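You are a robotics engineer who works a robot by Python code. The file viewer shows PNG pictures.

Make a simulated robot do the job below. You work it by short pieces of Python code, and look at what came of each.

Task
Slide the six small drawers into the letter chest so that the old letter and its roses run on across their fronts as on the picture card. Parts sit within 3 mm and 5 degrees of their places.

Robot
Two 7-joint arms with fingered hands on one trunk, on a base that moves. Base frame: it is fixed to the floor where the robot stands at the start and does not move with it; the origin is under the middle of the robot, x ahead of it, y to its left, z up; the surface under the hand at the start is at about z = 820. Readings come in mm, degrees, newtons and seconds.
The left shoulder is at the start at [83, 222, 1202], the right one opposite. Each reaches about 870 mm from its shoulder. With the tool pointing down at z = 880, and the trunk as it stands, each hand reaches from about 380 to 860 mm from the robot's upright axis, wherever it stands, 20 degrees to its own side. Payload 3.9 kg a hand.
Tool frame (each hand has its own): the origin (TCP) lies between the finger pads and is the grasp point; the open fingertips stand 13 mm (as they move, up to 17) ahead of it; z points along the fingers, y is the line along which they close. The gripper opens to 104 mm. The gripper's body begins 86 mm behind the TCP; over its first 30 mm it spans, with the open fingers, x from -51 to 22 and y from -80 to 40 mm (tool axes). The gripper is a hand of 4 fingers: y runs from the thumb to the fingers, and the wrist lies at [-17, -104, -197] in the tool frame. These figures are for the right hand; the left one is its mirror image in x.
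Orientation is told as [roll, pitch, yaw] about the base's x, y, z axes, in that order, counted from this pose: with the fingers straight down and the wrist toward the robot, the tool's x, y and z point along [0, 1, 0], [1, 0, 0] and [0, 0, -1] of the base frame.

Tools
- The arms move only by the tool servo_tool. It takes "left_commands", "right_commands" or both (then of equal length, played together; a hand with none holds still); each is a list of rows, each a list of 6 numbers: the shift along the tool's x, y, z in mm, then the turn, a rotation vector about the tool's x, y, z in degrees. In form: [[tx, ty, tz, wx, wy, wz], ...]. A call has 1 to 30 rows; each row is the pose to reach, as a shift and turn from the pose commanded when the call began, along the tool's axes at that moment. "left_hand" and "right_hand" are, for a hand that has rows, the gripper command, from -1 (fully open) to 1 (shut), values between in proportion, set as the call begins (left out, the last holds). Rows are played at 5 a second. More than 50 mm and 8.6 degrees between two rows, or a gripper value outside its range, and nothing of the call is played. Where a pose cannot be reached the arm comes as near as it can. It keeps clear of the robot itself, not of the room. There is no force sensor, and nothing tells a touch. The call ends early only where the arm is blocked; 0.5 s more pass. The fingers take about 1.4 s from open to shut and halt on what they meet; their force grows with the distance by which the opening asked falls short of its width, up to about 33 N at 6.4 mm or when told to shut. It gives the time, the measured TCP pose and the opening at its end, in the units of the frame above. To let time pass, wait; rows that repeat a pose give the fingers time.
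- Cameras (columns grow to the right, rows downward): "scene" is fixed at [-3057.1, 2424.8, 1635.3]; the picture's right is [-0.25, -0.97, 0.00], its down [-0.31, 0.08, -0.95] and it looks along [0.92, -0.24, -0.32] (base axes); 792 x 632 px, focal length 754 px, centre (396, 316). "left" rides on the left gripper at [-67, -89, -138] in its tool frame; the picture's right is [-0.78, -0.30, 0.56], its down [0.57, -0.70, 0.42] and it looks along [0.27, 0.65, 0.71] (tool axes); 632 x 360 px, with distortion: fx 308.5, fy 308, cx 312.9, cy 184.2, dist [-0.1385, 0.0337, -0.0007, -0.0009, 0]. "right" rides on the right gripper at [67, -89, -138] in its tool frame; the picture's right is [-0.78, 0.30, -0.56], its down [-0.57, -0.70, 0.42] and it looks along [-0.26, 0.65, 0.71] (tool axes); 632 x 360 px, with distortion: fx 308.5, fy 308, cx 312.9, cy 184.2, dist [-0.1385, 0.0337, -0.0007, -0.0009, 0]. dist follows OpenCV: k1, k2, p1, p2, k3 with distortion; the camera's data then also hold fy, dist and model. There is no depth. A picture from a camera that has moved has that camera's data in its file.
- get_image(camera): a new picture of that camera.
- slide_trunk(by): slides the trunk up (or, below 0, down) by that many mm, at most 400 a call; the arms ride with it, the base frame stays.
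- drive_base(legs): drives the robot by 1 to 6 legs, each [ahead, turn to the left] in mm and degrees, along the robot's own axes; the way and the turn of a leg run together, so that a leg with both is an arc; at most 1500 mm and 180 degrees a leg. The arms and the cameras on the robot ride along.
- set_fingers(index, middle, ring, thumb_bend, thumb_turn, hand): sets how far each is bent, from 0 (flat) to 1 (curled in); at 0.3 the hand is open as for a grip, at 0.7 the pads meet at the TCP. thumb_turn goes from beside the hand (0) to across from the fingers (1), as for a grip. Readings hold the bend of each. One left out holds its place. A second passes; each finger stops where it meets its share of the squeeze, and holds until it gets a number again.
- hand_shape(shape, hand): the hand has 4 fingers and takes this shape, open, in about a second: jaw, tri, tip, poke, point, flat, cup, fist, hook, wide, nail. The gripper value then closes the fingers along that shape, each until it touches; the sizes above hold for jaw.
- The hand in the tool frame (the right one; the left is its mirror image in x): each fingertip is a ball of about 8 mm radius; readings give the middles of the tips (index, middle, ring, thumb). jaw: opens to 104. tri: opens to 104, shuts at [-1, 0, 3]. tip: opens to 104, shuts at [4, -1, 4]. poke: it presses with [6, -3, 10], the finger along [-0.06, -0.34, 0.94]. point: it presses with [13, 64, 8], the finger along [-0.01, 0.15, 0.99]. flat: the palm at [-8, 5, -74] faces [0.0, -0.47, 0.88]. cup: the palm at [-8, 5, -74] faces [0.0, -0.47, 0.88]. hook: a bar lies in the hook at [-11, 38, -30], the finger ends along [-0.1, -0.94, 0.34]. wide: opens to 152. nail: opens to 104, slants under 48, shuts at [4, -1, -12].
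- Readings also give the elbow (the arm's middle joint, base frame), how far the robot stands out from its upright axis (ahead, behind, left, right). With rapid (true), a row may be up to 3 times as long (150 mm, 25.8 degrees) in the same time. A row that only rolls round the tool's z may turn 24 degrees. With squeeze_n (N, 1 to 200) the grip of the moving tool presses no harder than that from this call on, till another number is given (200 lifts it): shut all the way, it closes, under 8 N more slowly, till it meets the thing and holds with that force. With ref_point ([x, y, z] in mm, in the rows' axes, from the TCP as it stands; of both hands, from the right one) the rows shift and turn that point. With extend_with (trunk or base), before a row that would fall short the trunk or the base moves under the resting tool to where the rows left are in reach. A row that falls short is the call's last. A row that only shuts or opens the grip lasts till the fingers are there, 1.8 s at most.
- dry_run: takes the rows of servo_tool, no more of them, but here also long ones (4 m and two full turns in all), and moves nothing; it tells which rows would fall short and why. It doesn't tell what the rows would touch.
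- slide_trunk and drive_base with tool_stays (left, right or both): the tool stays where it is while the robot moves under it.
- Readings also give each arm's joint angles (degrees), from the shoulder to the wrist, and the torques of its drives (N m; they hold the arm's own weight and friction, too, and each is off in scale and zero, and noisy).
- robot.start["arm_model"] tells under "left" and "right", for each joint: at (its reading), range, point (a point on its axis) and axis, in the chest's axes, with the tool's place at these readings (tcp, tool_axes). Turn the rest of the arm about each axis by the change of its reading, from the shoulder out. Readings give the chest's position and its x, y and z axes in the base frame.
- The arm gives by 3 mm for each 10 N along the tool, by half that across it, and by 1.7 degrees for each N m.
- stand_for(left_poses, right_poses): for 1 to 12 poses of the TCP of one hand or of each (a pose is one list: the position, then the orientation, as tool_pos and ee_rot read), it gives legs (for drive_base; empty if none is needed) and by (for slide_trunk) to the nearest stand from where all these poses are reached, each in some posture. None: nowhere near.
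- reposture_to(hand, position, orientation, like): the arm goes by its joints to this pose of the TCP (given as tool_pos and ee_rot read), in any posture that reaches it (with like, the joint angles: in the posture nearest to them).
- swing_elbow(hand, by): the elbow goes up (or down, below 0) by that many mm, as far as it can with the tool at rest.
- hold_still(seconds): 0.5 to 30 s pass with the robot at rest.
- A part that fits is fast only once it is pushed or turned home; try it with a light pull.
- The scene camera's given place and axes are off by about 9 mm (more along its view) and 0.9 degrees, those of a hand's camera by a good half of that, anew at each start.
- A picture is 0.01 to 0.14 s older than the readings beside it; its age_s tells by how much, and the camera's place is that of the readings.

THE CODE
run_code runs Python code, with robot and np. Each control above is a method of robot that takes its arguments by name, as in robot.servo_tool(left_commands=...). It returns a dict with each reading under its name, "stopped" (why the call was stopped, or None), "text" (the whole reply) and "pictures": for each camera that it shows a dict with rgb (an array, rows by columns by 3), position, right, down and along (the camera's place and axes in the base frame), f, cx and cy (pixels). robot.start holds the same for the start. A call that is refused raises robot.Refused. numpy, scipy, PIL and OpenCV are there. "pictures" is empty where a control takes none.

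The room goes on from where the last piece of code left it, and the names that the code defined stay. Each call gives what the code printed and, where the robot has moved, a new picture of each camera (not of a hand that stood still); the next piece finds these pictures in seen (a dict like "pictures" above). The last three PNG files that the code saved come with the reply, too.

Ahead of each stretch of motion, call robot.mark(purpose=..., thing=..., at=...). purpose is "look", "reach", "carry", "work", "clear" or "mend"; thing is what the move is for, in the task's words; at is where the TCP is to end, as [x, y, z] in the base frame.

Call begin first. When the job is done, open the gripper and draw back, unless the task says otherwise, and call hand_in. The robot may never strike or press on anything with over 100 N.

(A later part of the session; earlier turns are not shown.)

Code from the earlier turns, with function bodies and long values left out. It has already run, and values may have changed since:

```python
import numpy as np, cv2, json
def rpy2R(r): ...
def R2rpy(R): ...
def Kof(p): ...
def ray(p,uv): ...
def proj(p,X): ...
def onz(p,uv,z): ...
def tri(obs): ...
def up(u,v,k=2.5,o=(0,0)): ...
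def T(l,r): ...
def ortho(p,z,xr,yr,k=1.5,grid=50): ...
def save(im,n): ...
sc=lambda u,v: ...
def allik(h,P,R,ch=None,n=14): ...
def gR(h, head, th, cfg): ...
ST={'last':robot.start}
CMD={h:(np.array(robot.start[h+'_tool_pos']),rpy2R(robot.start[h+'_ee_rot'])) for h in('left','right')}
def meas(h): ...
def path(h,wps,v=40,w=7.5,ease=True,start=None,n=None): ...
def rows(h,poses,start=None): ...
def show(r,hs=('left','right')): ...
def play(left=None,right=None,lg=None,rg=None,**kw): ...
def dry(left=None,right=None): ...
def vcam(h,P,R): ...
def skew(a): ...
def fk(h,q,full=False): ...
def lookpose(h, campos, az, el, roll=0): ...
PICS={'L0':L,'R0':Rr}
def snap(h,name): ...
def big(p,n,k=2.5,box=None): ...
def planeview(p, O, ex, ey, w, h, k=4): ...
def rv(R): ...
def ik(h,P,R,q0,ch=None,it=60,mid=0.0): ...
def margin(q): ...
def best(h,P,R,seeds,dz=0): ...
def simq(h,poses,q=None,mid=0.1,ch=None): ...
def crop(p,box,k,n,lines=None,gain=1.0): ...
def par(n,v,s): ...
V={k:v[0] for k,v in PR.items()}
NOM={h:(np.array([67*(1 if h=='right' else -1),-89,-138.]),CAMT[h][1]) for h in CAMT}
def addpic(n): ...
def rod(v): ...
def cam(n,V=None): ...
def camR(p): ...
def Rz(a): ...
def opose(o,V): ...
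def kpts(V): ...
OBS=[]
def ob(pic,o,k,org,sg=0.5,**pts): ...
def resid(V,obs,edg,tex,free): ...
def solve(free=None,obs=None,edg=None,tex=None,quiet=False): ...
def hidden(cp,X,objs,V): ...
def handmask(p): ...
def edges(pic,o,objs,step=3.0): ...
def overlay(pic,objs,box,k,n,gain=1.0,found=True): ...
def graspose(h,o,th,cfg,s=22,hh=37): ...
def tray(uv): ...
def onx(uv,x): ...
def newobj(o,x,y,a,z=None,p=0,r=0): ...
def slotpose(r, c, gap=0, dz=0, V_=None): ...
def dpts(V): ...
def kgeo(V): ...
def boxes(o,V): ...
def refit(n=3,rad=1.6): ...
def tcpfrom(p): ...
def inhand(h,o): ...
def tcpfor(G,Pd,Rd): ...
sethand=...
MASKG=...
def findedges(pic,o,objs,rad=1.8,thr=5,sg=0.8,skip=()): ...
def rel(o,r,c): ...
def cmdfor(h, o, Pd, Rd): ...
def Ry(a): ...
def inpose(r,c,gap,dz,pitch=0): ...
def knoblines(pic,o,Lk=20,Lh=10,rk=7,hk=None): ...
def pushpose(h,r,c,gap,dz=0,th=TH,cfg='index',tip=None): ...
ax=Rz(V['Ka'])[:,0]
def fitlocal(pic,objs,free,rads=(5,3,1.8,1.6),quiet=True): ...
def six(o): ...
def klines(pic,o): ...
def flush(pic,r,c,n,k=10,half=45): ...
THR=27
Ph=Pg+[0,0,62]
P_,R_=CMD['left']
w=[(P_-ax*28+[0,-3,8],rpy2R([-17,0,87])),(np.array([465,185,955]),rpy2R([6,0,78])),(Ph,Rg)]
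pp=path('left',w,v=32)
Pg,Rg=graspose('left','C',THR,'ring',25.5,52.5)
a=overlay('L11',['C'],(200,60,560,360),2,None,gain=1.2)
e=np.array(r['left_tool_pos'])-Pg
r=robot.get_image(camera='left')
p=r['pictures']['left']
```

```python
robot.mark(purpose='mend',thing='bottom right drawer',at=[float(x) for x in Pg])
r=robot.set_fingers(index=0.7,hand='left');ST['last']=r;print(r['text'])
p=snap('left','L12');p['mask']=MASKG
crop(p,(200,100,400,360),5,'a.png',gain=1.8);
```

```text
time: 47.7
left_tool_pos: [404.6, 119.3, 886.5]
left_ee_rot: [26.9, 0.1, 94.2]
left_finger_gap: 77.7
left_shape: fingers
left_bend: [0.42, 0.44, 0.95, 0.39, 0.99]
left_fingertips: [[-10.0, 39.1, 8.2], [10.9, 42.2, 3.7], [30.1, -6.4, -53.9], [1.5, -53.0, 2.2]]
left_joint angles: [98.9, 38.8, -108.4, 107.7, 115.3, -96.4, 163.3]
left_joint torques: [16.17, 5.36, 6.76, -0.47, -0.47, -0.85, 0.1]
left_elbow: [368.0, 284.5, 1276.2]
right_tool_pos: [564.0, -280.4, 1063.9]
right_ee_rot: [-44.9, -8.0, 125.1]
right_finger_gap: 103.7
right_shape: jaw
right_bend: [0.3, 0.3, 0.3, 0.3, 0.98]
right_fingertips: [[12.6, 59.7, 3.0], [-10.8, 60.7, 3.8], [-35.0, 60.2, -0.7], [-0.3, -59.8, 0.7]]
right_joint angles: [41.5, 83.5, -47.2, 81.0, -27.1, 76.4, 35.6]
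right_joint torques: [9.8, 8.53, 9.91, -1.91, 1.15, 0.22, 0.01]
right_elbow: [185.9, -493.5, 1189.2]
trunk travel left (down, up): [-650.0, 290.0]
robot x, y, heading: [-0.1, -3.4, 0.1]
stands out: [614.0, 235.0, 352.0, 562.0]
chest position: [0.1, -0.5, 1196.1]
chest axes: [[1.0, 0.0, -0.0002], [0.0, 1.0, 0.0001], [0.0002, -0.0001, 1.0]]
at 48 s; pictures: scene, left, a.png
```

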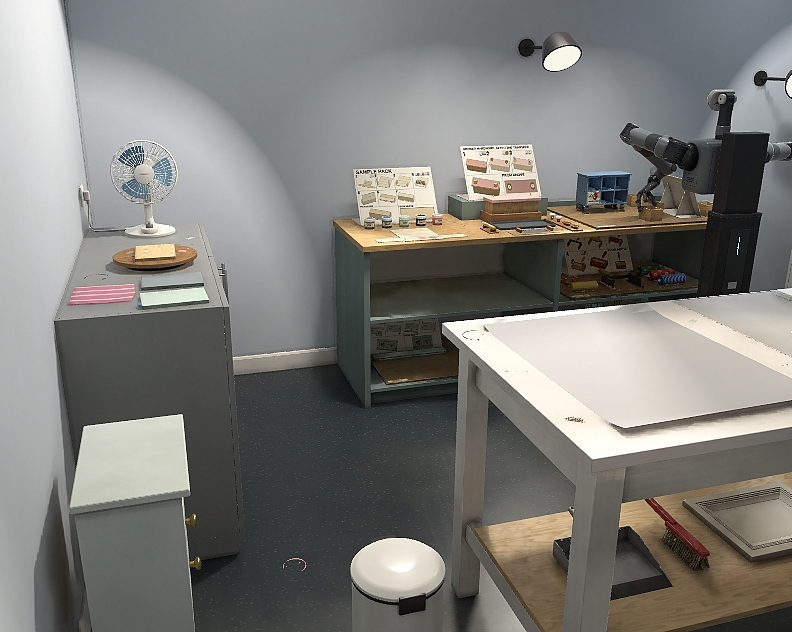

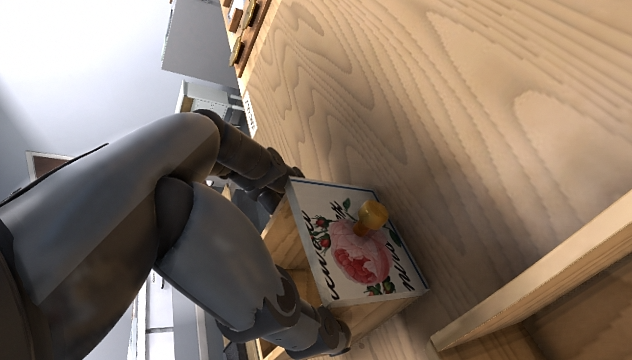

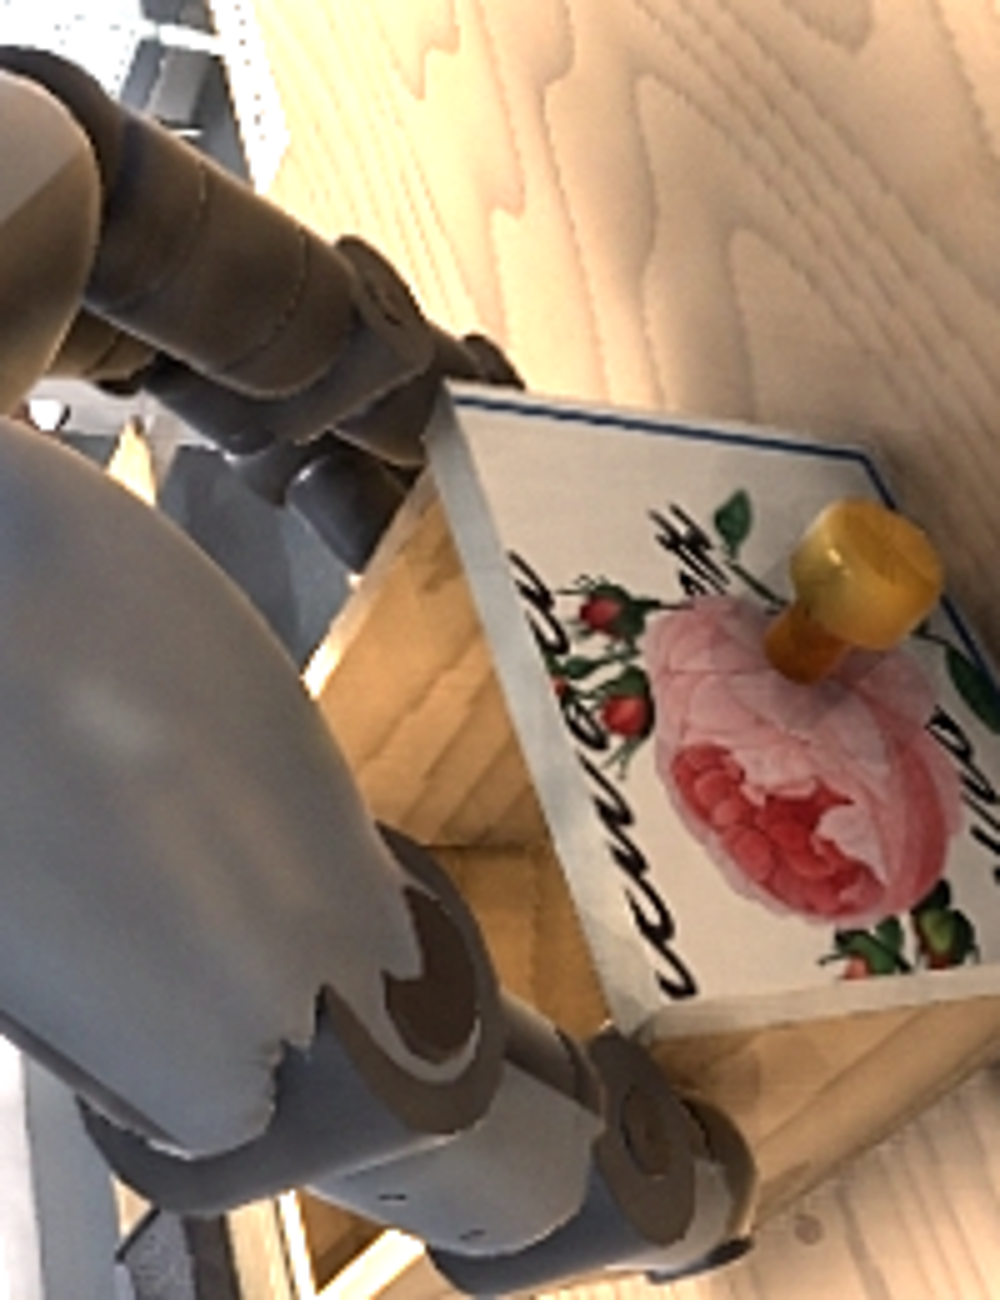

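```python
MASKR=[[(0,195),(60,160),(195,102),(225,108),(278,145),(308,172),(290,182),(275,215),(262,212),(282,262),(305,288),(326,302),(352,325),(354,352),(330,360),(285,355),(215,338),(150,280),(85,360),(0,360)]]
PICS['L12']['mask']=MASKR
newobj('C2',431.8,116,184.6,V['zt'],0,0)
ob('L12','C2',5,(200,100),sg=1.0,FTR=(443,381),FBR=(868,442),FTL=(655,1010),PTR=(424,435))
fitlocal('L12',['C2'],six('C2'),rads=(.1,3,2,1.6),quiet=False)
def tipsin(h,o):
    P,R=opose(o,V);Pt,Rt=meas(h);print('tips in drawer',((np.array(ST['last'][h+'_fingertips'])@Rt.T+Pt-P)@R).round(1).tolist())
tipsin('left','C2')
overlay('L12',['C2'],(230,140,460,360),5,'a.png',gain=1.6);
```

```text
{'C2x': (430.78, 0.62), 'C2y': (113.69, 0.59), 'C2z': (832.81, 0.57), 'C2a': (184.08, 0.17), 'C2p': (-0.72, 0.17), 'C2r': (0.25, 0.16), 'L12pt0': (-0.0, 0.5), 'L12pt1': (-0.0, 0.5), 'L12pt2': (-0.0, 0.5), 'L12pr0': (0.0, 0.08), 'L12pr1': (0.0, 0.08), 'L12pr2': (-0.0, 0.08)}
tips in drawer [[21.1, -46.4, 41.7], [37.9, -49.4, 55.0], [29.6, -0.7, 115.0], [28.6, 45.8, 51.9]]
at 48 s; pictures: a.png
```

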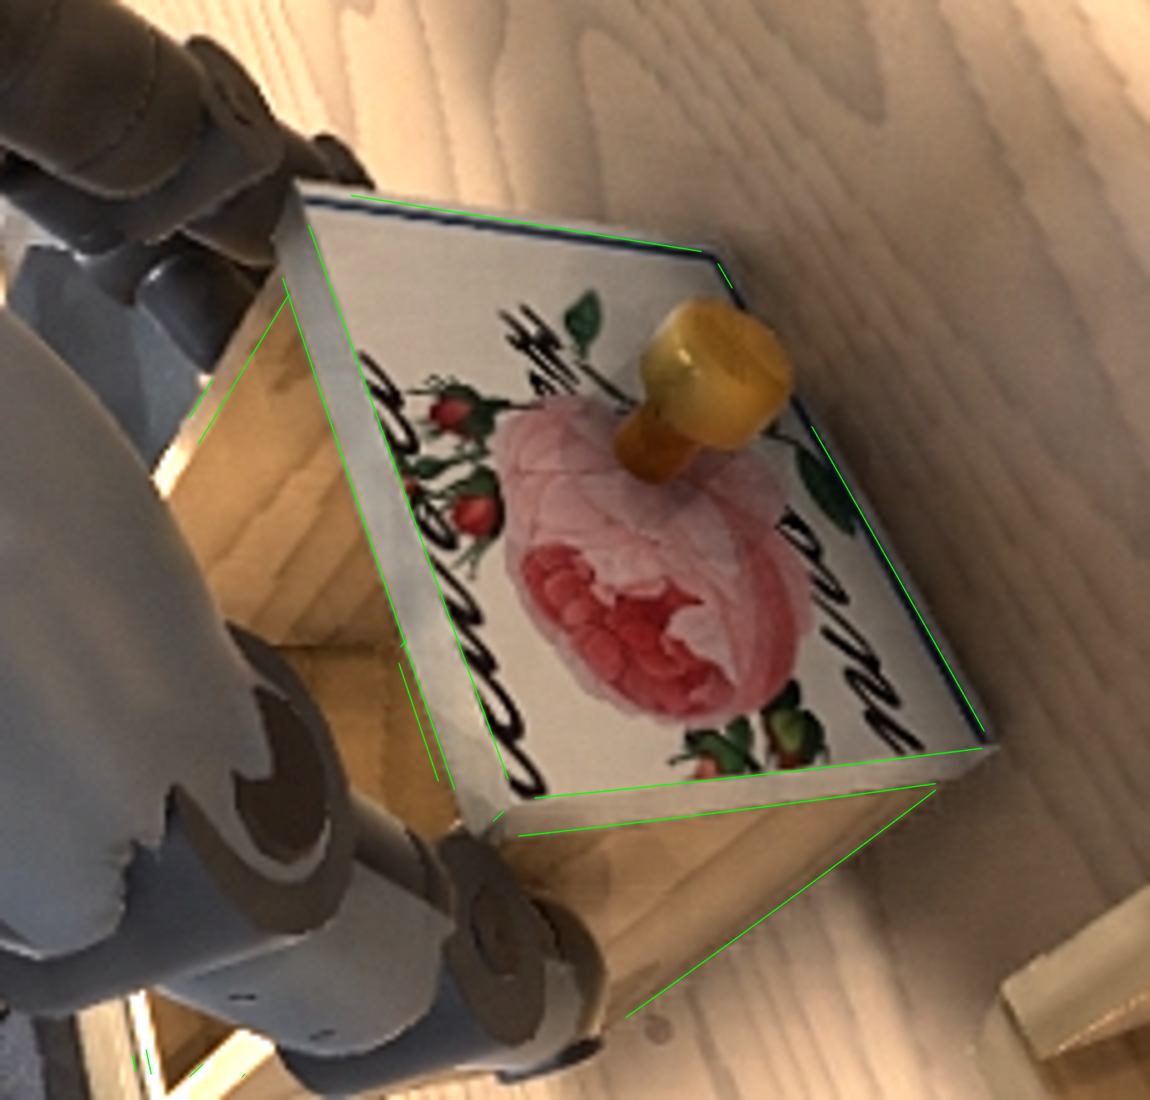

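```python
r=play(left=[CMD['left']],lg=1,squeeze_n=20);print(r['left_fingertips'],r['left_bend'],r['left_shape'])
p=snap('left','L13');addpic('L13');p['mask']=MASKR
overlay('L13',['C2'],(230,140,460,360),5,'a.png',gain=1.6);
```

```text
t 48.4 stopped None
  left [404.7, 119.1, 886.8] [26.9, 0.2, 94.2] gap 80.6 q [98.9, 38.8, -108.4, 107.7, 115.3, -96.4, 163.3] elb [368.0, 278.6, 1271.4] err [-1.7  0.7  0.3]
[[-11.6, 51.4, 5.5], [11.0, 38.6, 4.8], [30.1, -6.4, -53.9], [-0.7, -50.6, 3.1]] [0.34, 0.46, 0.95, 0.39, 0.99] tri
at 48 s; pictures: scene, a.png
```

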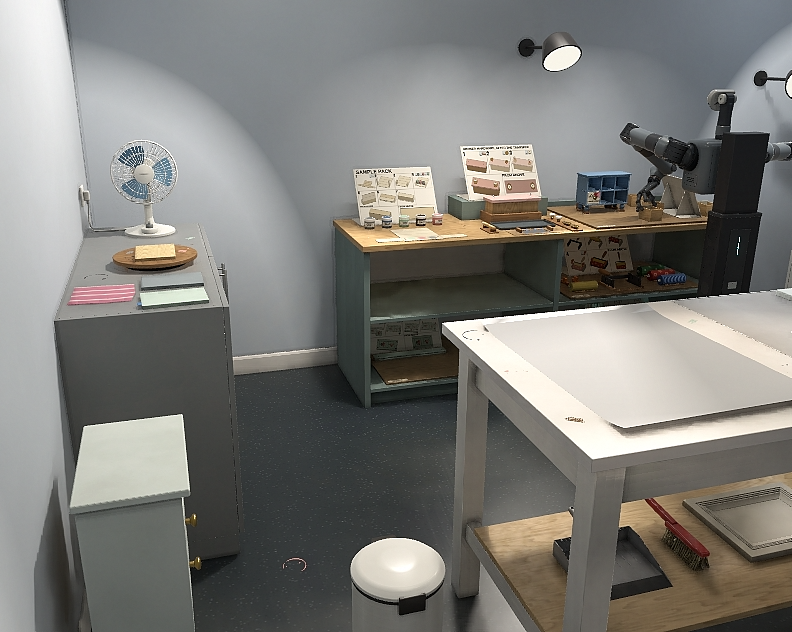

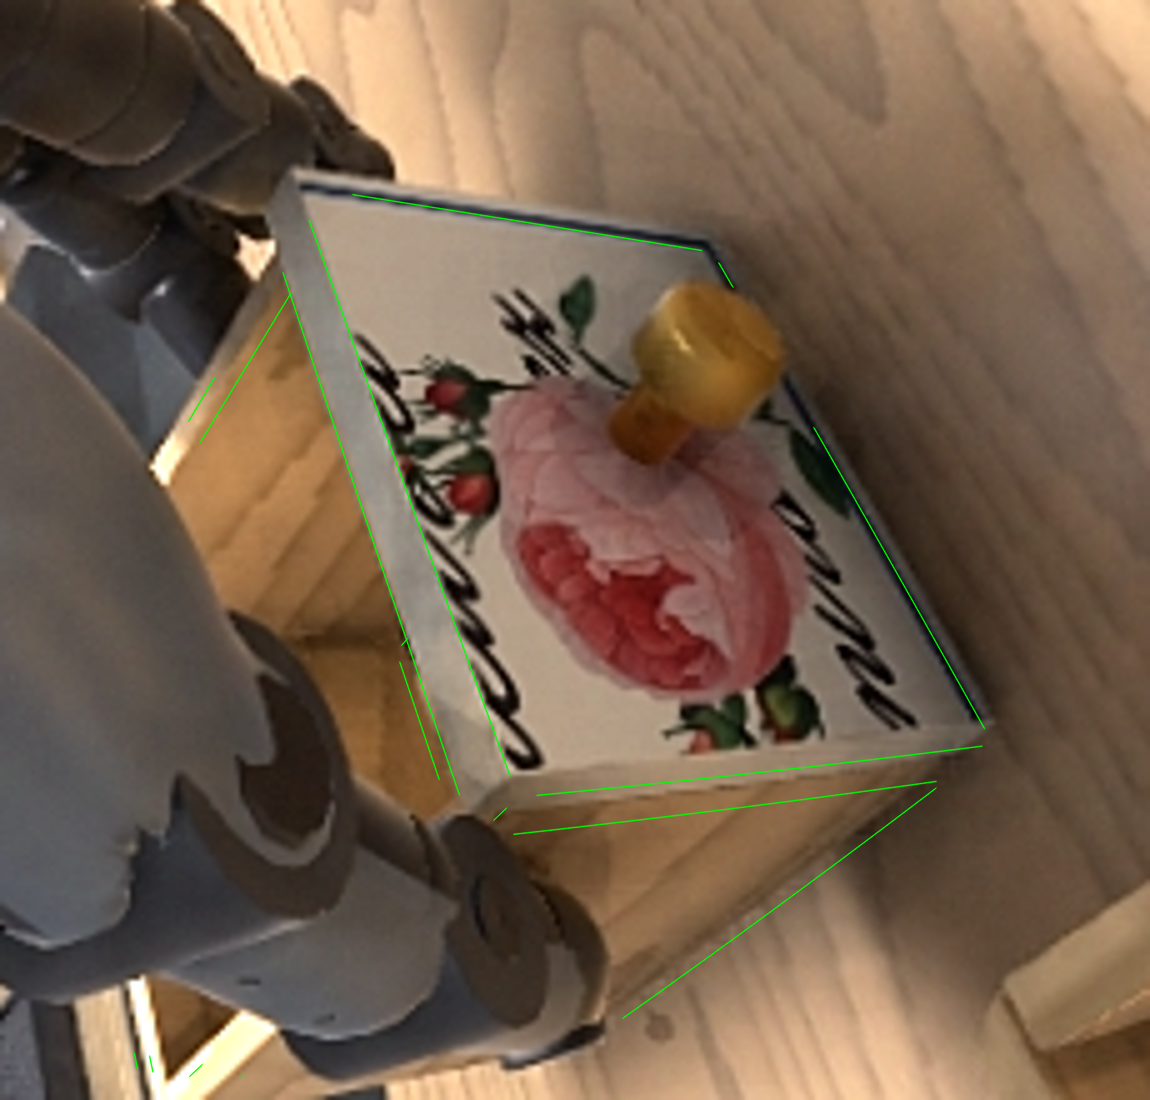

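```python
r=robot.set_fingers(index=0.7,middle=0.7,thumb_bend=0.7,hand='left');ST['last']=r;print(r['time'],r['left_fingertips'],r['left_bend'],r['left_finger_gap'])
p=snap('left','L13');p['mask']=MASKR
OBS[:]=[o for o in OBS if o[1]!='C2']
V['C2y']+=2
fitlocal('L13',['C2'],six('C2'),rads=(5,3,2,1.6),quiet=False);tipsin('left','C2')
overlay('L13',['C2'],(230,140,460,360),5,'a.png',gain=1.6);
```

```text
49.3 [[-13.3, 54.8, 4.0], [10.9, 43.7, 4.9], [29.9, -6.9, -56.6], [0.0, -42.8, 4.7]] [0.33, 0.42, 0.97, 0.38, 0.99] 83.5
{'C2x': (428.47, 0.65), 'C2y': (120.41, 0.61), 'C2z': (830.59, 0.61), 'C2a': (183.67, 0.18), 'C2p': (-0.14, 0.15), 'C2r': (-0.94, 0.2), 'L13pt0': (0.0, 0.5), 'L13pt1': (0.0, 0.5), 'L13pt2': (-0.0, 0.5), 'L13pr0': (0.0, 0.08), 'L13pr1': (0.0, 0.08), 'L13pr2': (0.0, 0.08)}
tips in drawer [[12.5, -56.3, 46.4], [34.4, -45.2, 56.7], [23.2, 4.0, 121.2], [23.7, 41.3, 53.7]]
at 49 s; pictures: scene, left, a.png
```

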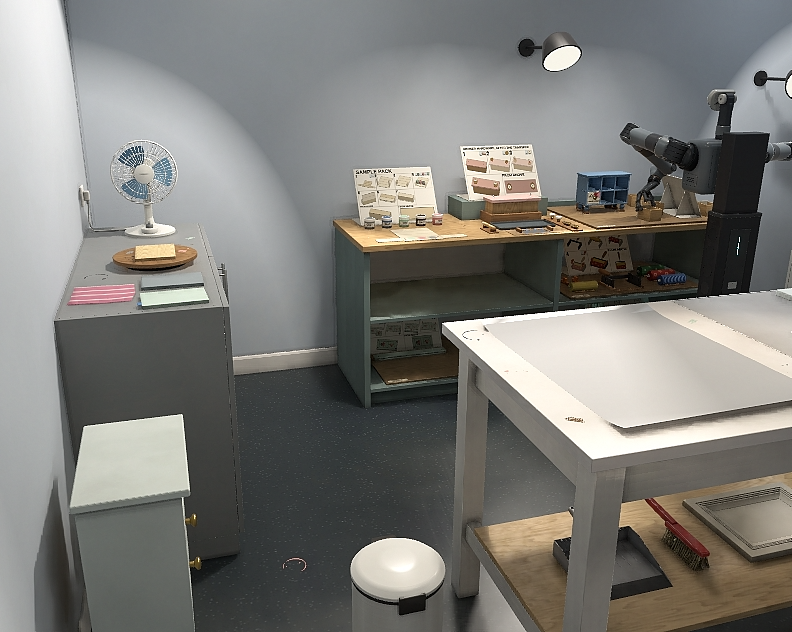

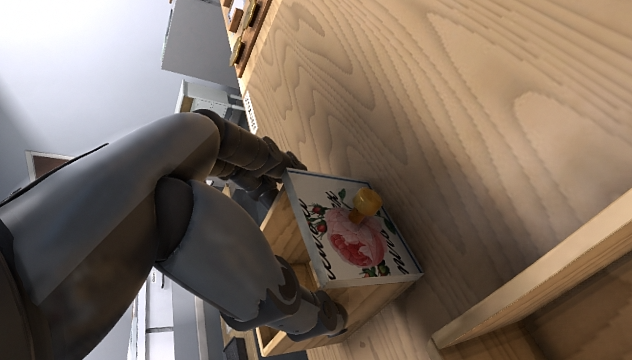

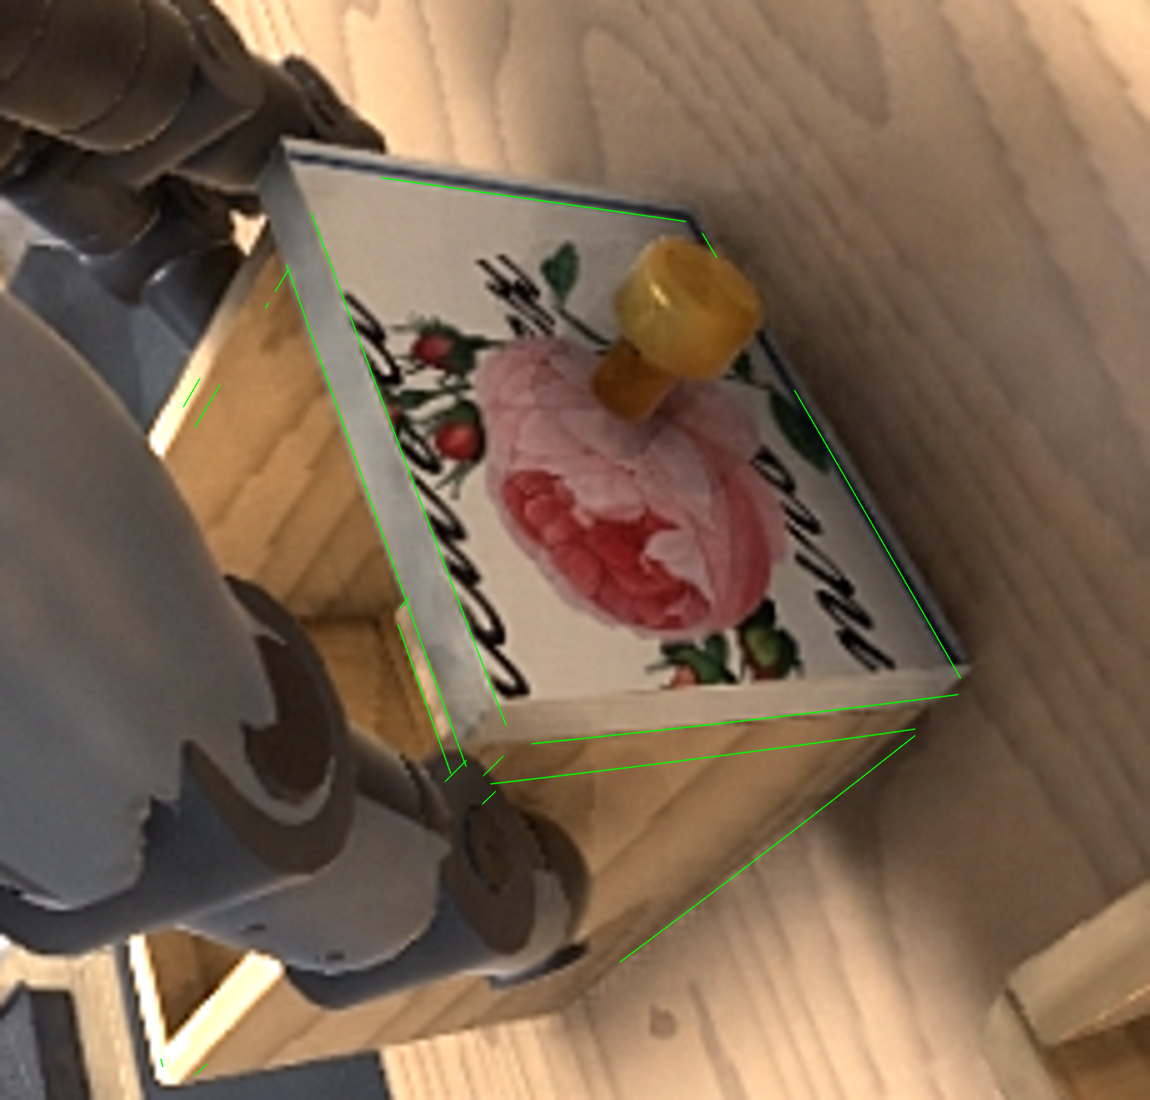

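```python
r=robot.set_fingers(index=0.44,hand='left');ST['last']=r;print(r['time'],r['left_fingertips'],r['left_bend'],r['left_finger_gap'])
p=snap('left','L13');p['mask']=MASKR
crop(p,(230,120,460,360),5,'a.png',gain=1.6);
```

```text
50.2 [[-11.9, 52.4, 3.8], [10.9, 43.7, 4.9], [29.9, -6.9, -56.6], [0.0, -42.8, 4.7]] [0.35, 0.42, 0.97, 0.39, 0.99] 81.6
at 50 s; pictures: scene, a.png
```

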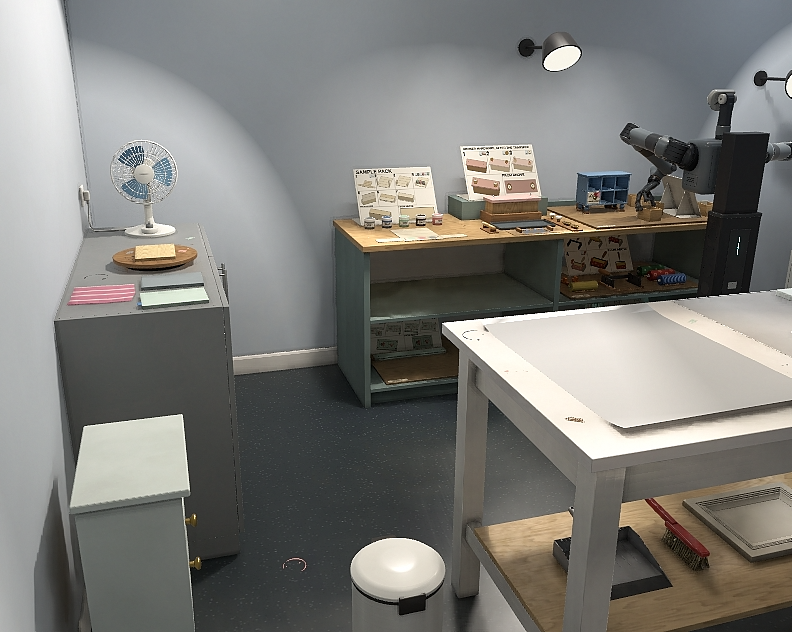

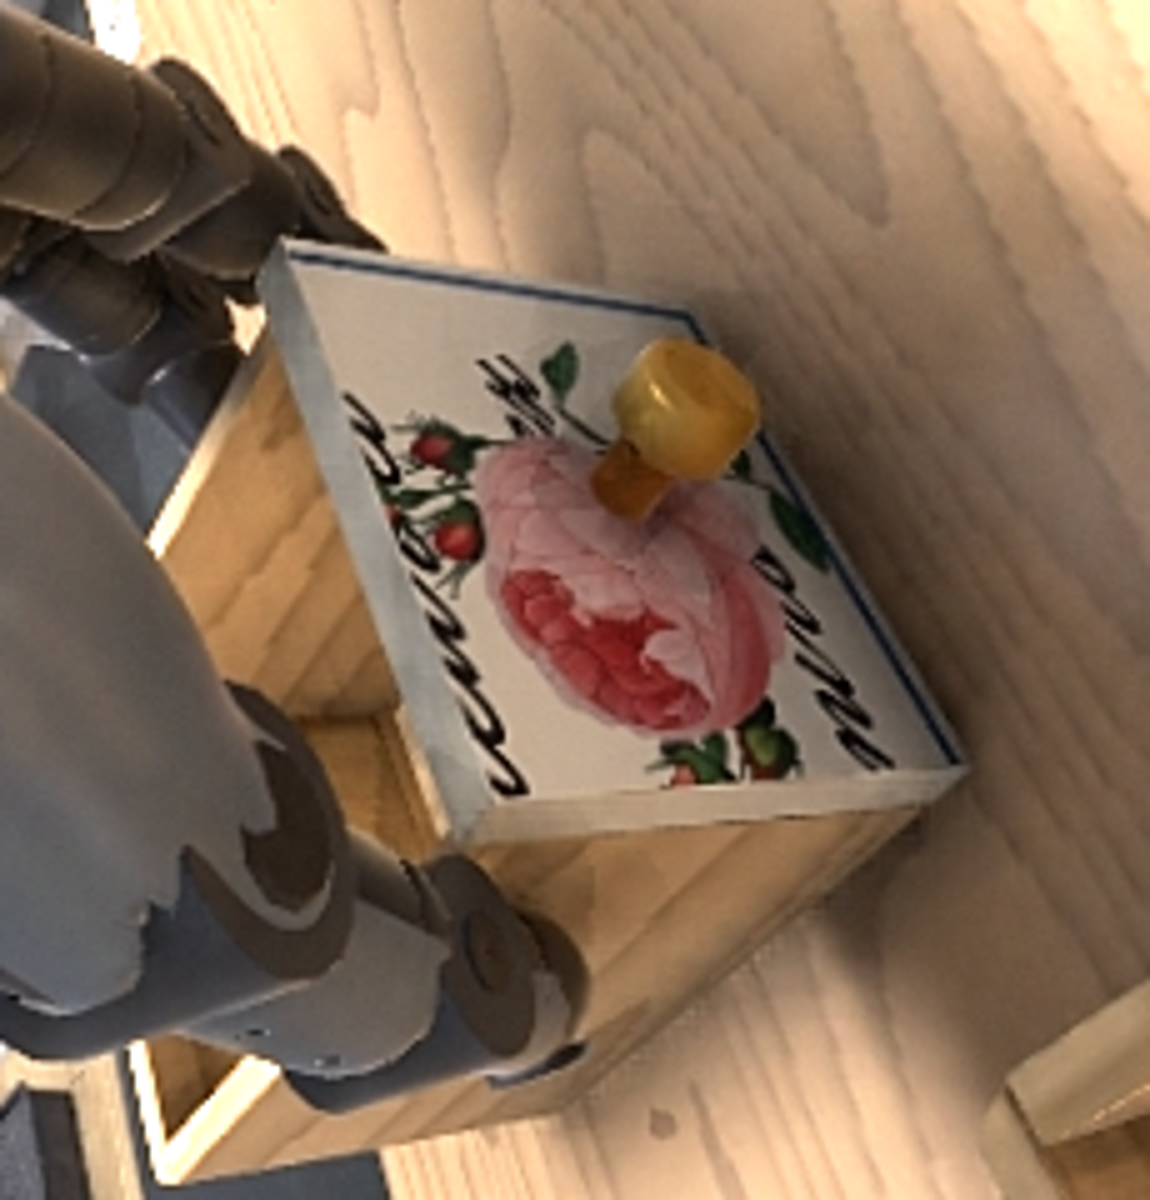

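```python
ob('L13','C2',5,(230,120),sg=.6,FTR=(283,237),PTR=(257,277),FBR=(692,304),FBL=(970,768),FTL=(497,803),PTL=(447,847),PBL=(925,803),CBL=(555,1112),BTL=(160,1184))
fitlocal('L13',['C2'],six('C2'),rads=(.05,1.2,1.2),quiet=False);tipsin('left','C2')
overlay('L13',['C2'],(230,120,460,360),5,'a.png',gain=1.6)
G=inhand('left','C2');print(G[0])
Pd,Rd=slotpose(1,2,118,3.3);Ps,Rs=tcpfor(G,Pd,Rd);print(Ps,R2rpy(Rs))
P_,R_=CMD['left']
w=[(P_+[2,3,35],R_),(np.array([440,150,962]),gR('left',140,THR,'ring')),(np.array([470,165,962]),gR('left',92,THR,'ring')),(np.array([490,162,952]),gR('left',45,THR,'ring')),(Ps,Rs)]
pp=path('left',w,v=25,w=7.8);print(len(pp))
cor=np.array([[-18,0,32],[0,38,0],[0,-38,0],[100,38,0],[100,-38,0]],float)
for (p_,r_),(q,ep,er) in list(zip(pp,simq('left',pp,mid=.3)))[::2]:
    X=(cor@G[1].T+G[0])@r_.T+p_
    print(p_.round(),'cam',(p_+r_@NOM['left'][0]).round(),'box',X.min(0).round(),X.max(0).round(),q.round(),round(ep,1))
dry(left=pp);
```

```text
{'C2x': (432.07, 0.6), 'C2y': (121.61, 0.58), 'C2z': (833.43, 0.57), 'C2a': (185.4, 0.14), 'C2p': (0.13, 0.13), 'C2r': (0.22, 0.14), 'L13pt0': (0.0, 0.5), 'L13pt1': (0.0, 0.5), 'L13pt2': (-0.0, 0.5), 'L13pr0': (0.0, 0.08), 'L13pr1': (0.0, 0.08), 'L13pr2': (0.0, 0.08)}
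tips in drawer [[15.5, -52.5, 45.4], [36.5, -44.2, 54.8], [26.6, 6.6, 118.2], [28.5, 42.4, 50.0]]
[-47.4   0.2  36.7]
[509.9 157.7 942.2] [ 27.   -0.  -89.2]
27
[407. 119. 899.] cam [536.  40. 991.] box [329.  73. 845.] [450. 159. 877.] [ 109.   35. -117.  107.  123.  -90.  159.] 0.0
[415. 129. 941.] cam [ 533.   34. 1033.] box [340.  90. 886.] [458. 168. 918.] [ 118.   36. -120.  110.  125.  -90.  151.] 0.0
[426. 139. 955.] cam [ 515.   17. 1048.] box [344.  95. 901.] [468. 197. 933.] [ 120.   38. -120.  116.  115.  -91.  143.] 0.0
[436. 147. 961.] cam [ 489.    6. 1054.] box [353. 101. 907.] [478. 219. 939.] [ 119.   42. -119.  122.  103.  -91.  135.] 0.0
[445. 153. 962.] cam [ 459.    3. 1055.] box [366. 109. 908.] [490. 234. 940.] [ 117.   46. -119.  128.   89.  -91.  128.] 0.0
[455. 159. 962.] cam [ 428.   10. 1055.] box [387. 119. 908.] [500. 243. 940.] [ 112.   53. -118.  134.   73.  -91.  118.] 0.0
[465. 164. 962.] cam [ 400.   28. 1055.] box [412. 121. 908.] [507. 245. 940.] [ 104.   61. -115.  139.   55.  -90.  105.] 0.0
[473. 165. 962.] cam [ 375.   50. 1054.] box [434. 121. 907.] [516. 242. 939.] [  93.   69. -109.  142.   39.  -86.   89.] 0.0
[480. 164. 959.] cam [ 354.   80. 1051.] box [436. 123. 904.] [540. 247. 936.] [  82.   76. -102.  143.   28.  -77.   72.] 0.0
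[486. 163. 954.] cam [ 343.  115. 1047.] box [440. 120. 900.] [559. 246. 932.] [ 73.  83. -96. 144.  22. -63.  57.] 1.8
[493. 162. 951.] cam [ 341.  153. 1043.] box [448. 116. 896.] [574. 239. 929.] [ 69.  88. -93. 142.  22. -46.  42.] 0.0
[499. 160. 947.] cam [ 351.  192. 1040.] box [460. 115. 893.] [583. 226. 925.] [ 69.  91. -93. 140.  31. -31.  22.] 0.0
[506. 159. 944.] cam [ 372.  229. 1036.] box [463. 117. 890.] [586. 209. 922.] [ 76.  92. -97. 137.  58. -21. -12.] 0.0
[510. 158. 942.] cam [ 386.  245. 1035.] box [466. 119. 888.] [586. 199. 920.] [ 77.  91. -94. 134.  82. -21. -37.] 0.0
left hand would fall short: row 26, 27 (row 26: joint 5, 7 at its end (1 is at the shoulder); short by 1.0 mm and 114.0 degrees; another posture of the arm reaches the last pose; with extend_with the robot looks for a place from which the rows are in reach)
left fingertips at the last pose, as now bent (base frame): [[501.0, 105.0, 934.0], [522.0, 115.0, 943.0], [510.0, 165.0, 1007.0], [511.0, 201.0, 939.0]]
at 50 s; pictures: scene, a.png
```

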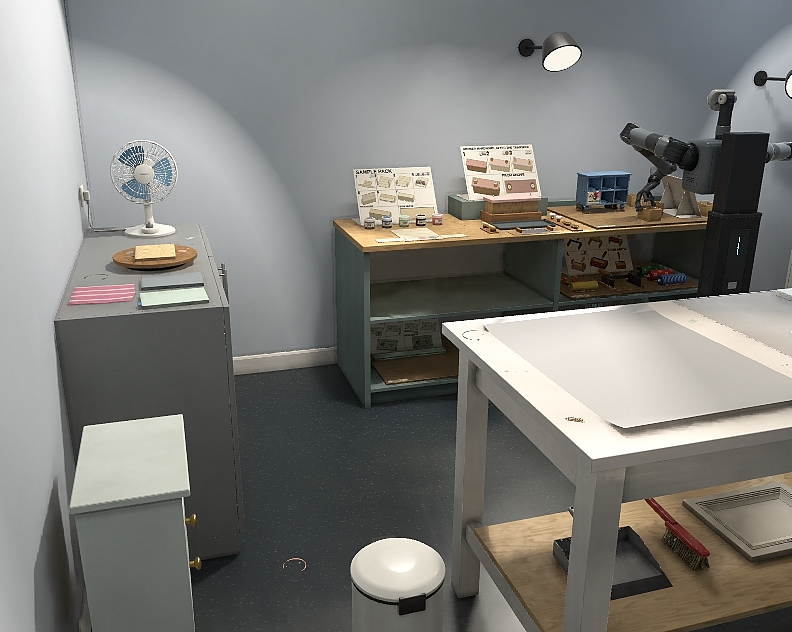

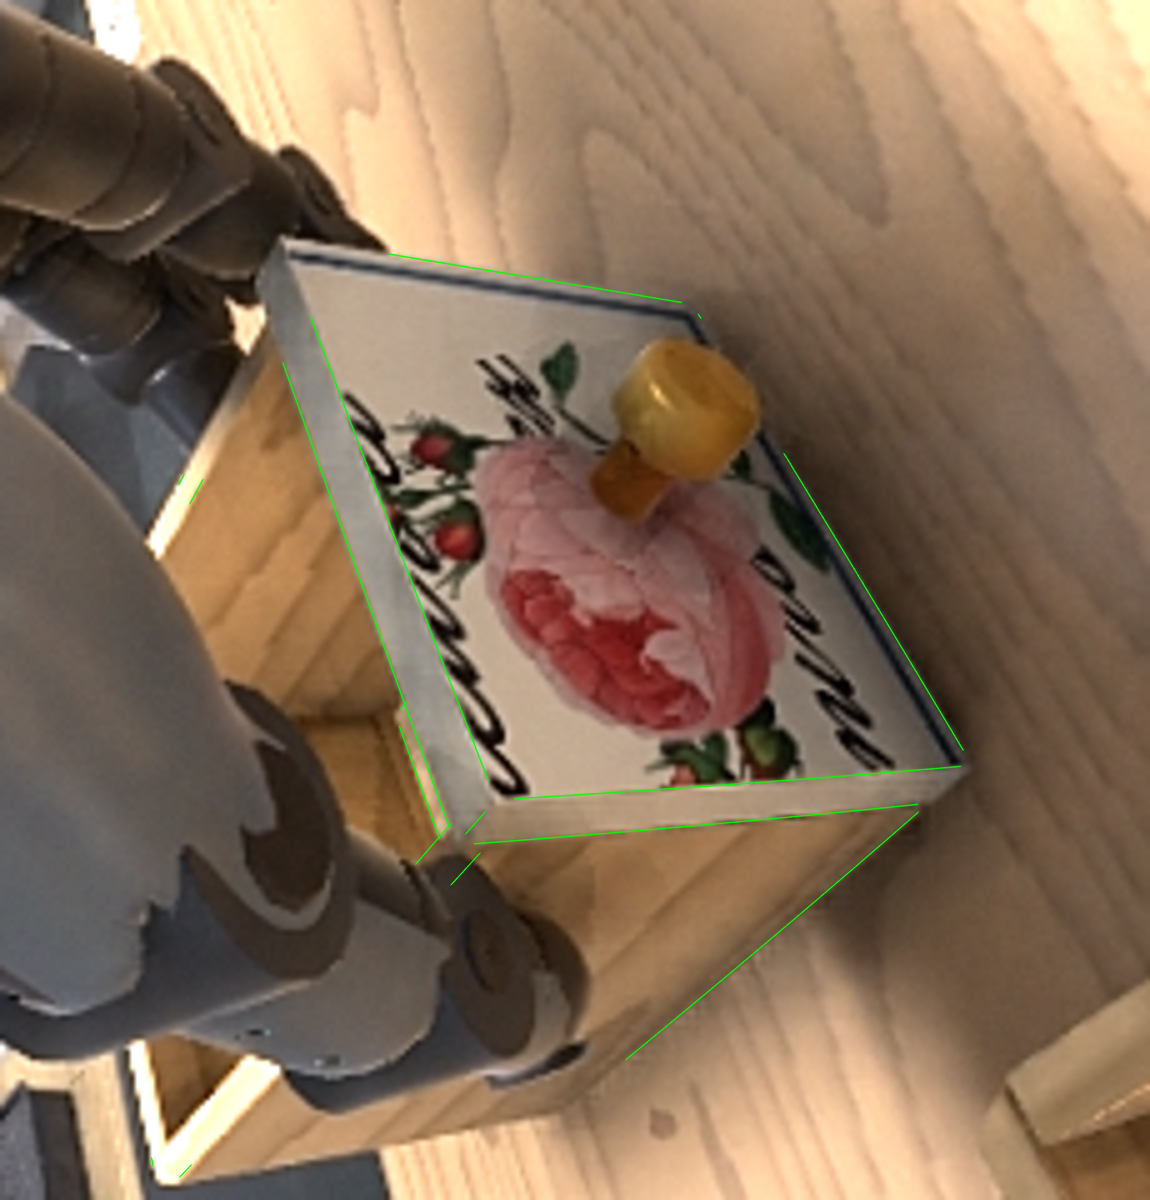

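```python
def dryq(h,p):
    if len(p)>30: p=[p[int(round(i))] for i in np.linspace(0,len(p)-1,30)]
    r=robot.dry_run(**{h+'_commands':rows(h,p)});return r['text'].split('\n')[0][:230]
ins=[tcpfor(G,*slotpose(1,2,g,3)) for g in(80,50)]
def carry(z,x2,y2,x3,y3): return [(P_+[2,3,35],R_),(np.array([450,145,z-10]),gR('left',140,THR,'ring')),(np.array([x2,y2,z]),gR('left',92,THR,'ring')),(np.array([x3,y3,(z+945)/2]),gR('left',45,THR,'ring')),(Ps,Rs)]
for a in[(962,470,165,490,162),(962,510,150,500,150),(1020,510,150,500,150),(962,510,120,495,120),(1000,520,110,495,120),(945,500,200,490,190),(1050,520,180,495,170)]:
    pp=path('left',carry(*a),v=25,w=7.8);print(a,len(pp),dryq('left',pp+ins))
```

```text
(962, 470, 165, 490, 162) 27 left hand would fall short: row 26, 27, 28, 29 (row 26: joint 5, 7 at its end (1 is at the shoulder); short by 1.0 mm and 114.0 degrees; another posture of the arm reaches the last pose; with extend_with the robot looks for a plac
(962, 510, 150, 500, 150) 27 left hand would fall short: row 26, 27, 28, 29 (row 26: joint 5, 7 at its end (1 is at the shoulder); short by 1.0 mm and 115.0 degrees; another posture of the arm reaches the last pose; with extend_with the robot looks for a plac
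(1020, 510, 150, 500, 150) 27 left hand would fall short: row 26, 27, 28, 29 (row 26: joint 5, 7 at its end (1 is at the shoulder); short by 1.0 mm and 115.0 degrees; another posture of the arm reaches the last pose; with extend_with the robot looks for a plac
(962, 510, 120, 495, 120) 27 left hand would fall short: row 26, 27, 28, 29 (row 26: joint 5, 7 at its end (1 is at the shoulder); short by 1.0 mm and 115.0 degrees; another posture of the arm reaches the last pose; with extend_with the robot looks for a plac
(1000, 520, 110, 495, 120) 27 left hand would fall short: row 26, 27, 28, 29 (row 26: joint 5, 7 at its end (1 is at the shoulder); short by 1.0 mm and 115.0 degrees; another posture of the arm reaches the last pose; with extend_with the robot looks for a plac
(945, 500, 200, 490, 190) 27 left hand would fall short: row 26, 27, 28, 29 (row 26: joint 5, 7 at its end (1 is at the shoulder); short by 3.0 mm and 114.0 degrees; another posture of the arm reaches the last pose; with extend_with the robot looks for a plac
(1050, 520, 180, 495, 170) 28 left hand would fall short: row 27, 28, 29, 30 (row 27: joint 5, 7 at its end (1 is at the shoulder); short by 2.0 mm and 115.0 degrees; another posture of the arm reaches the last pose; with extend_with the robot looks for a plac
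at 50 s; pictures: scene
```

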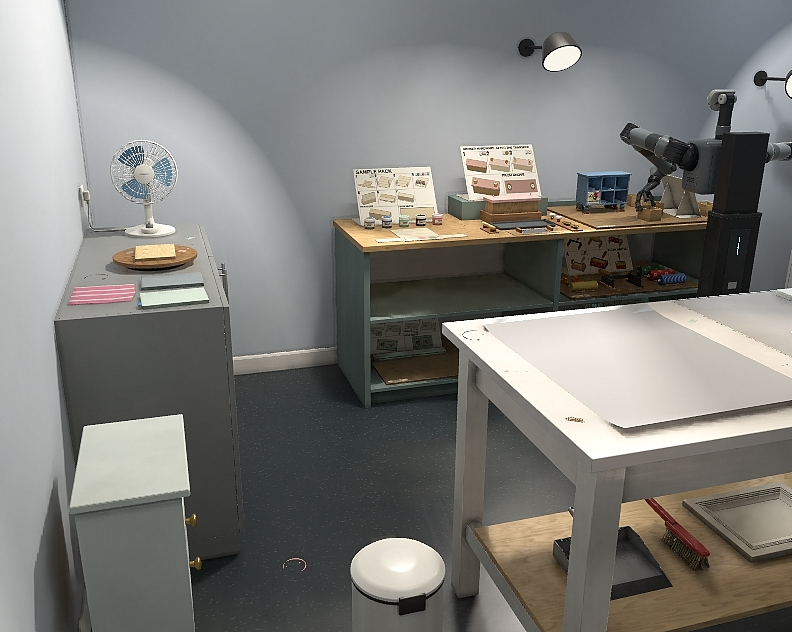

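```python
wm=(np.array([505,152,958]),gR('left',55,THR,'ring'))
w=[(P_+[2,3,35],R_),(np.array([452,142,958]),gR('left',142,THR,'ring')),(np.array([500,150,962]),gR('left',98,THR,'ring')),wm]
pp=path('left',w,v=25,w=7.8);t=dryq('left',pp);print(len(pp),t)
X=np.vstack([(cor@G[1].T+G[0])@r_.T+p_ for p_,r_ in pp]);print(X.max(0))
if 'every row' in t:
    robot.mark(purpose='carry',thing='bottom right drawer',at=[float(x) for x in Ps])
    r=play(left=pp);print(r['left_fingertips'])
    r=robot.swing_elbow(hand='left',by=-130);ST['last']=r;show(r,['left'])
    pp=path('left',[(Ps,Rs)],v=25,w=7.8);print(len(pp),dryq('left',pp+ins))
```

```text
20 every row is in reach
[577.7 235.6 939.8]
t 54.5 stopped None
  left [505.4, 153.0, 960.4] [27.3, -0.2, -35.0] gap 81.0 q [105.5, 75.6, -127.6, 139.7, 22.5, -54.6, 71.6] elb [257.9, 428.8, 1317.8] err [0.4 1.  2.4]
[[-11.9, 52.4, 3.8], [10.9, 43.7, 4.9], [29.9, -6.9, -56.6], [0.0, -42.8, 4.7]]
t 56.4 stopped None
  left [505.8, 153.1, 960.4] [26.9, -0.1, -35.3] gap 81.0 q [57.0, 76.5, -75.7, 140.2, 25.5, -68.9, 48.0] elb [236.1, 472.2, 1186.7] err [0.8 1.1 2.4]
9 every row is in reach
at 56 s; pictures: scene, left
```

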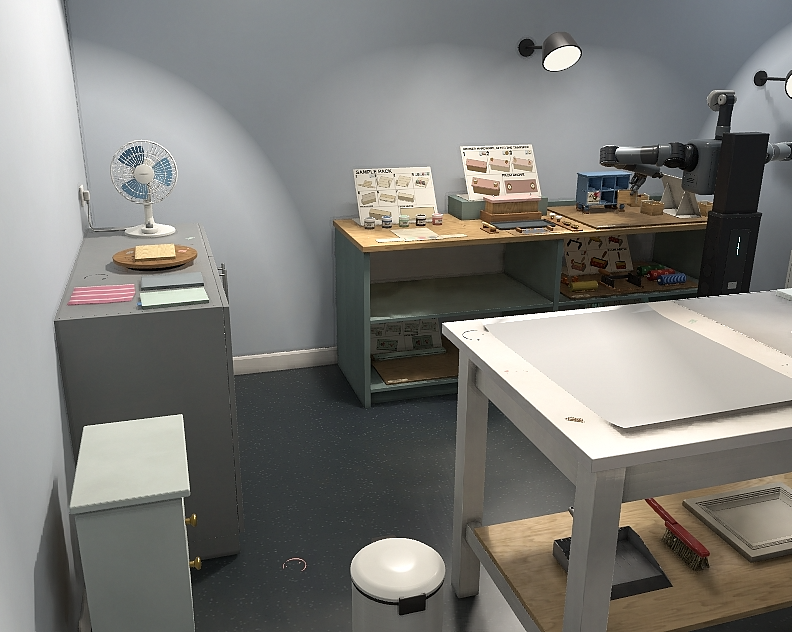

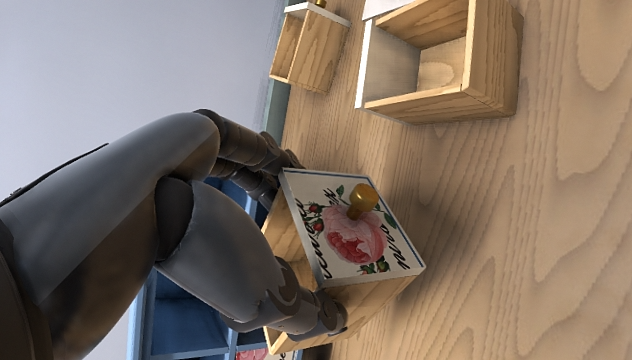

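```python
p=snap('left','L14');addpic('L14');p['mask']=MASKR
sethand('C3','left',G)
overlay('L14',['C3'],(230,120,460,360),5,'a.png',gain=1.4);
```

```text
at 56 s; pictures: a.png
```

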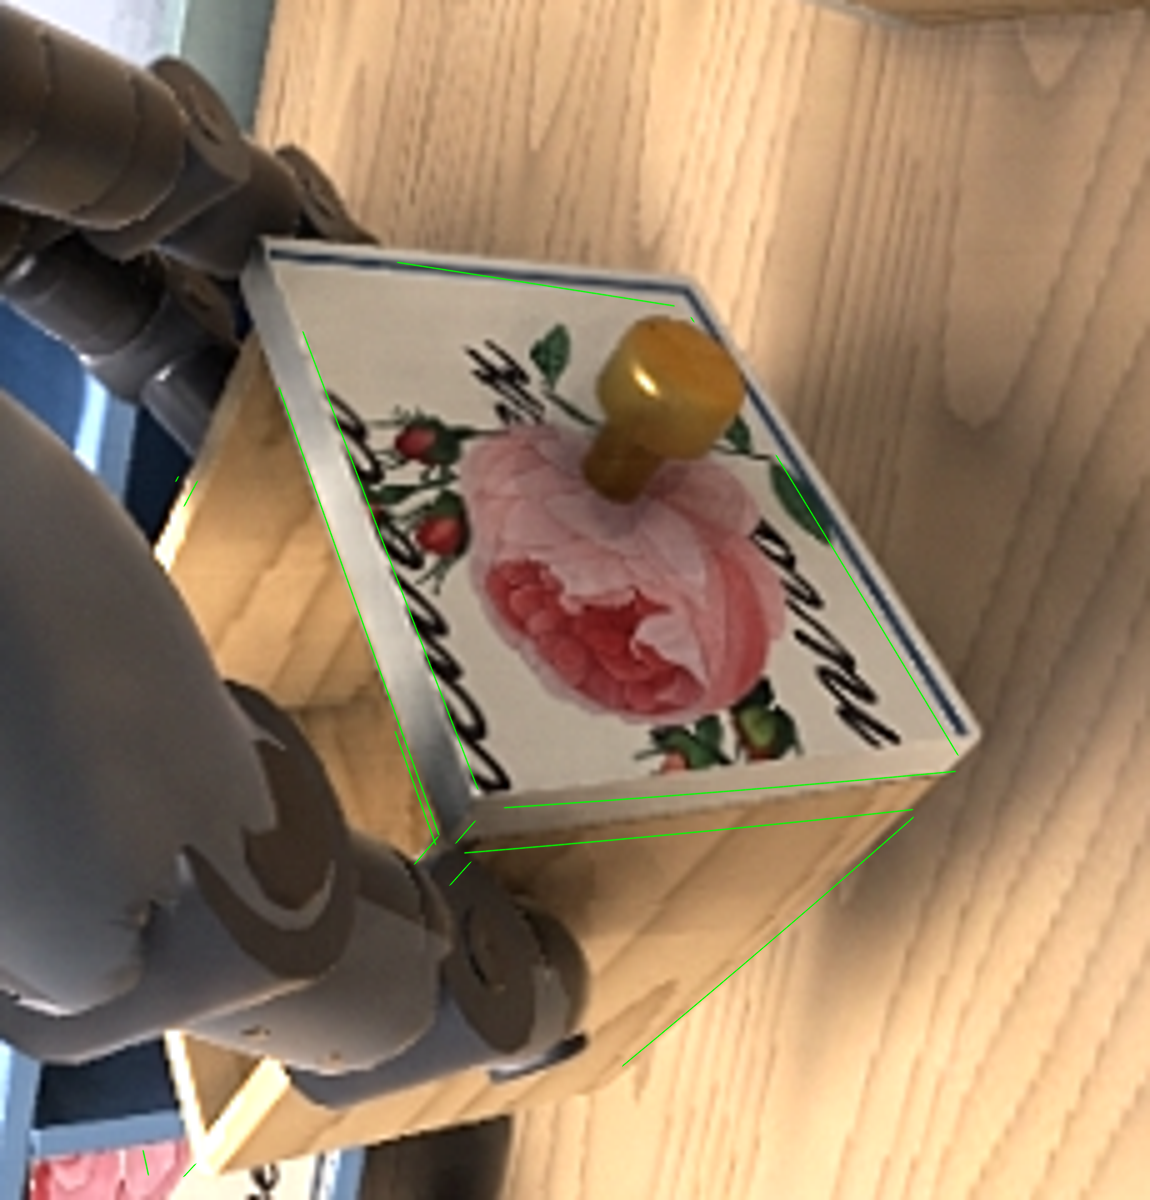

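```python
ob('L14','C3',5,(230,120),sg=.6,FTR=(263,237),PTR=(240,279),FBR=(690,279),FBL=(982,733),FTL=(476,797),PBL=(938,773),CBL=(598,1092),BTL=(204,1174))
fitlocal('L14',['C3'],six('C3'),rads=(.05,1.2,1.2),quiet=False);tipsin('left','C3')
G=inhand('left','C3')
Pd,Rd=slotpose(1,2,120,3.3);Ps,Rs=tcpfor(G,Pd,Rd);print(Ps,R2rpy(Rs))
CMD['left']=(CMD['left'][0],CMD['left'][1])
pp=path('left',[(np.array([503,156,948]),gR('left',25,THR+3,'ring')),(Ps,Rs)],v=25,w=7.5)
X=np.vstack([(cor@G[1].T+G[0])@r_.T+p_ for p_,r_ in pp]);print(X.max(0),X.min(0))
t=dryq('left',pp+[tcpfor(G,*slotpose(1,2,g,3)) for g in(80,50)]);print(t)
if 'every row' in t and X.max(0)[0]<592:
    r=play(left=pp);print(r['left_fingertips'])
    p=snap('left','L15');addpic('L15');p['mask']=MASKR;sethand('C4','left',G)
    overlay('L15',['C4','K'],(100,60,460,360),4,'a.png',gain=1.3);
```

```text
{'C3x': (490.29, 0.6), 'C3y': (127.35, 0.59), 'C3z': (906.75, 0.57), 'C3a': (56.1, 0.15), 'C3p': (4.2, 0.16), 'C3r': (-0.52, 0.14), 'L14pt0': (-0.0, 0.5), 'L14pt1': (0.0, 0.5), 'L14pt2': (0.0, 0.5), 'L14pr0': (-0.0, 0.08), 'L14pr1': (0.0, 0.08), 'L14pr2': (0.0, 0.08)}
tips in drawer [[16.5, -51.1, 45.8], [36.8, -43.0, 56.8], [22.5, 7.4, 119.7], [28.7, 44.1, 52.9]]
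[508.3 159.  943.7] [ 31.1   0.5 -89.4]
[585.9 230.5 935.7] [457.3 105.1 888. ]
every row is in reach
t 58.6 stopped None
  left [506.5, 159.9, 945.4] [31.2, 0.4, -89.4] gap 80.9 q [69.2, 92.9, -88.3, 137.0, 69.9, -20.1, -31.0] elb [180.5, 489.5, 1252.4] err [-1.8  0.9  1.7]
[[-11.9, 52.4, 3.8], [10.9, 43.7, 4.9], [29.9, -6.9, -56.6], [-0.3, -43.1, 3.6]]
at 59 s; pictures: scene, left, a.png
```

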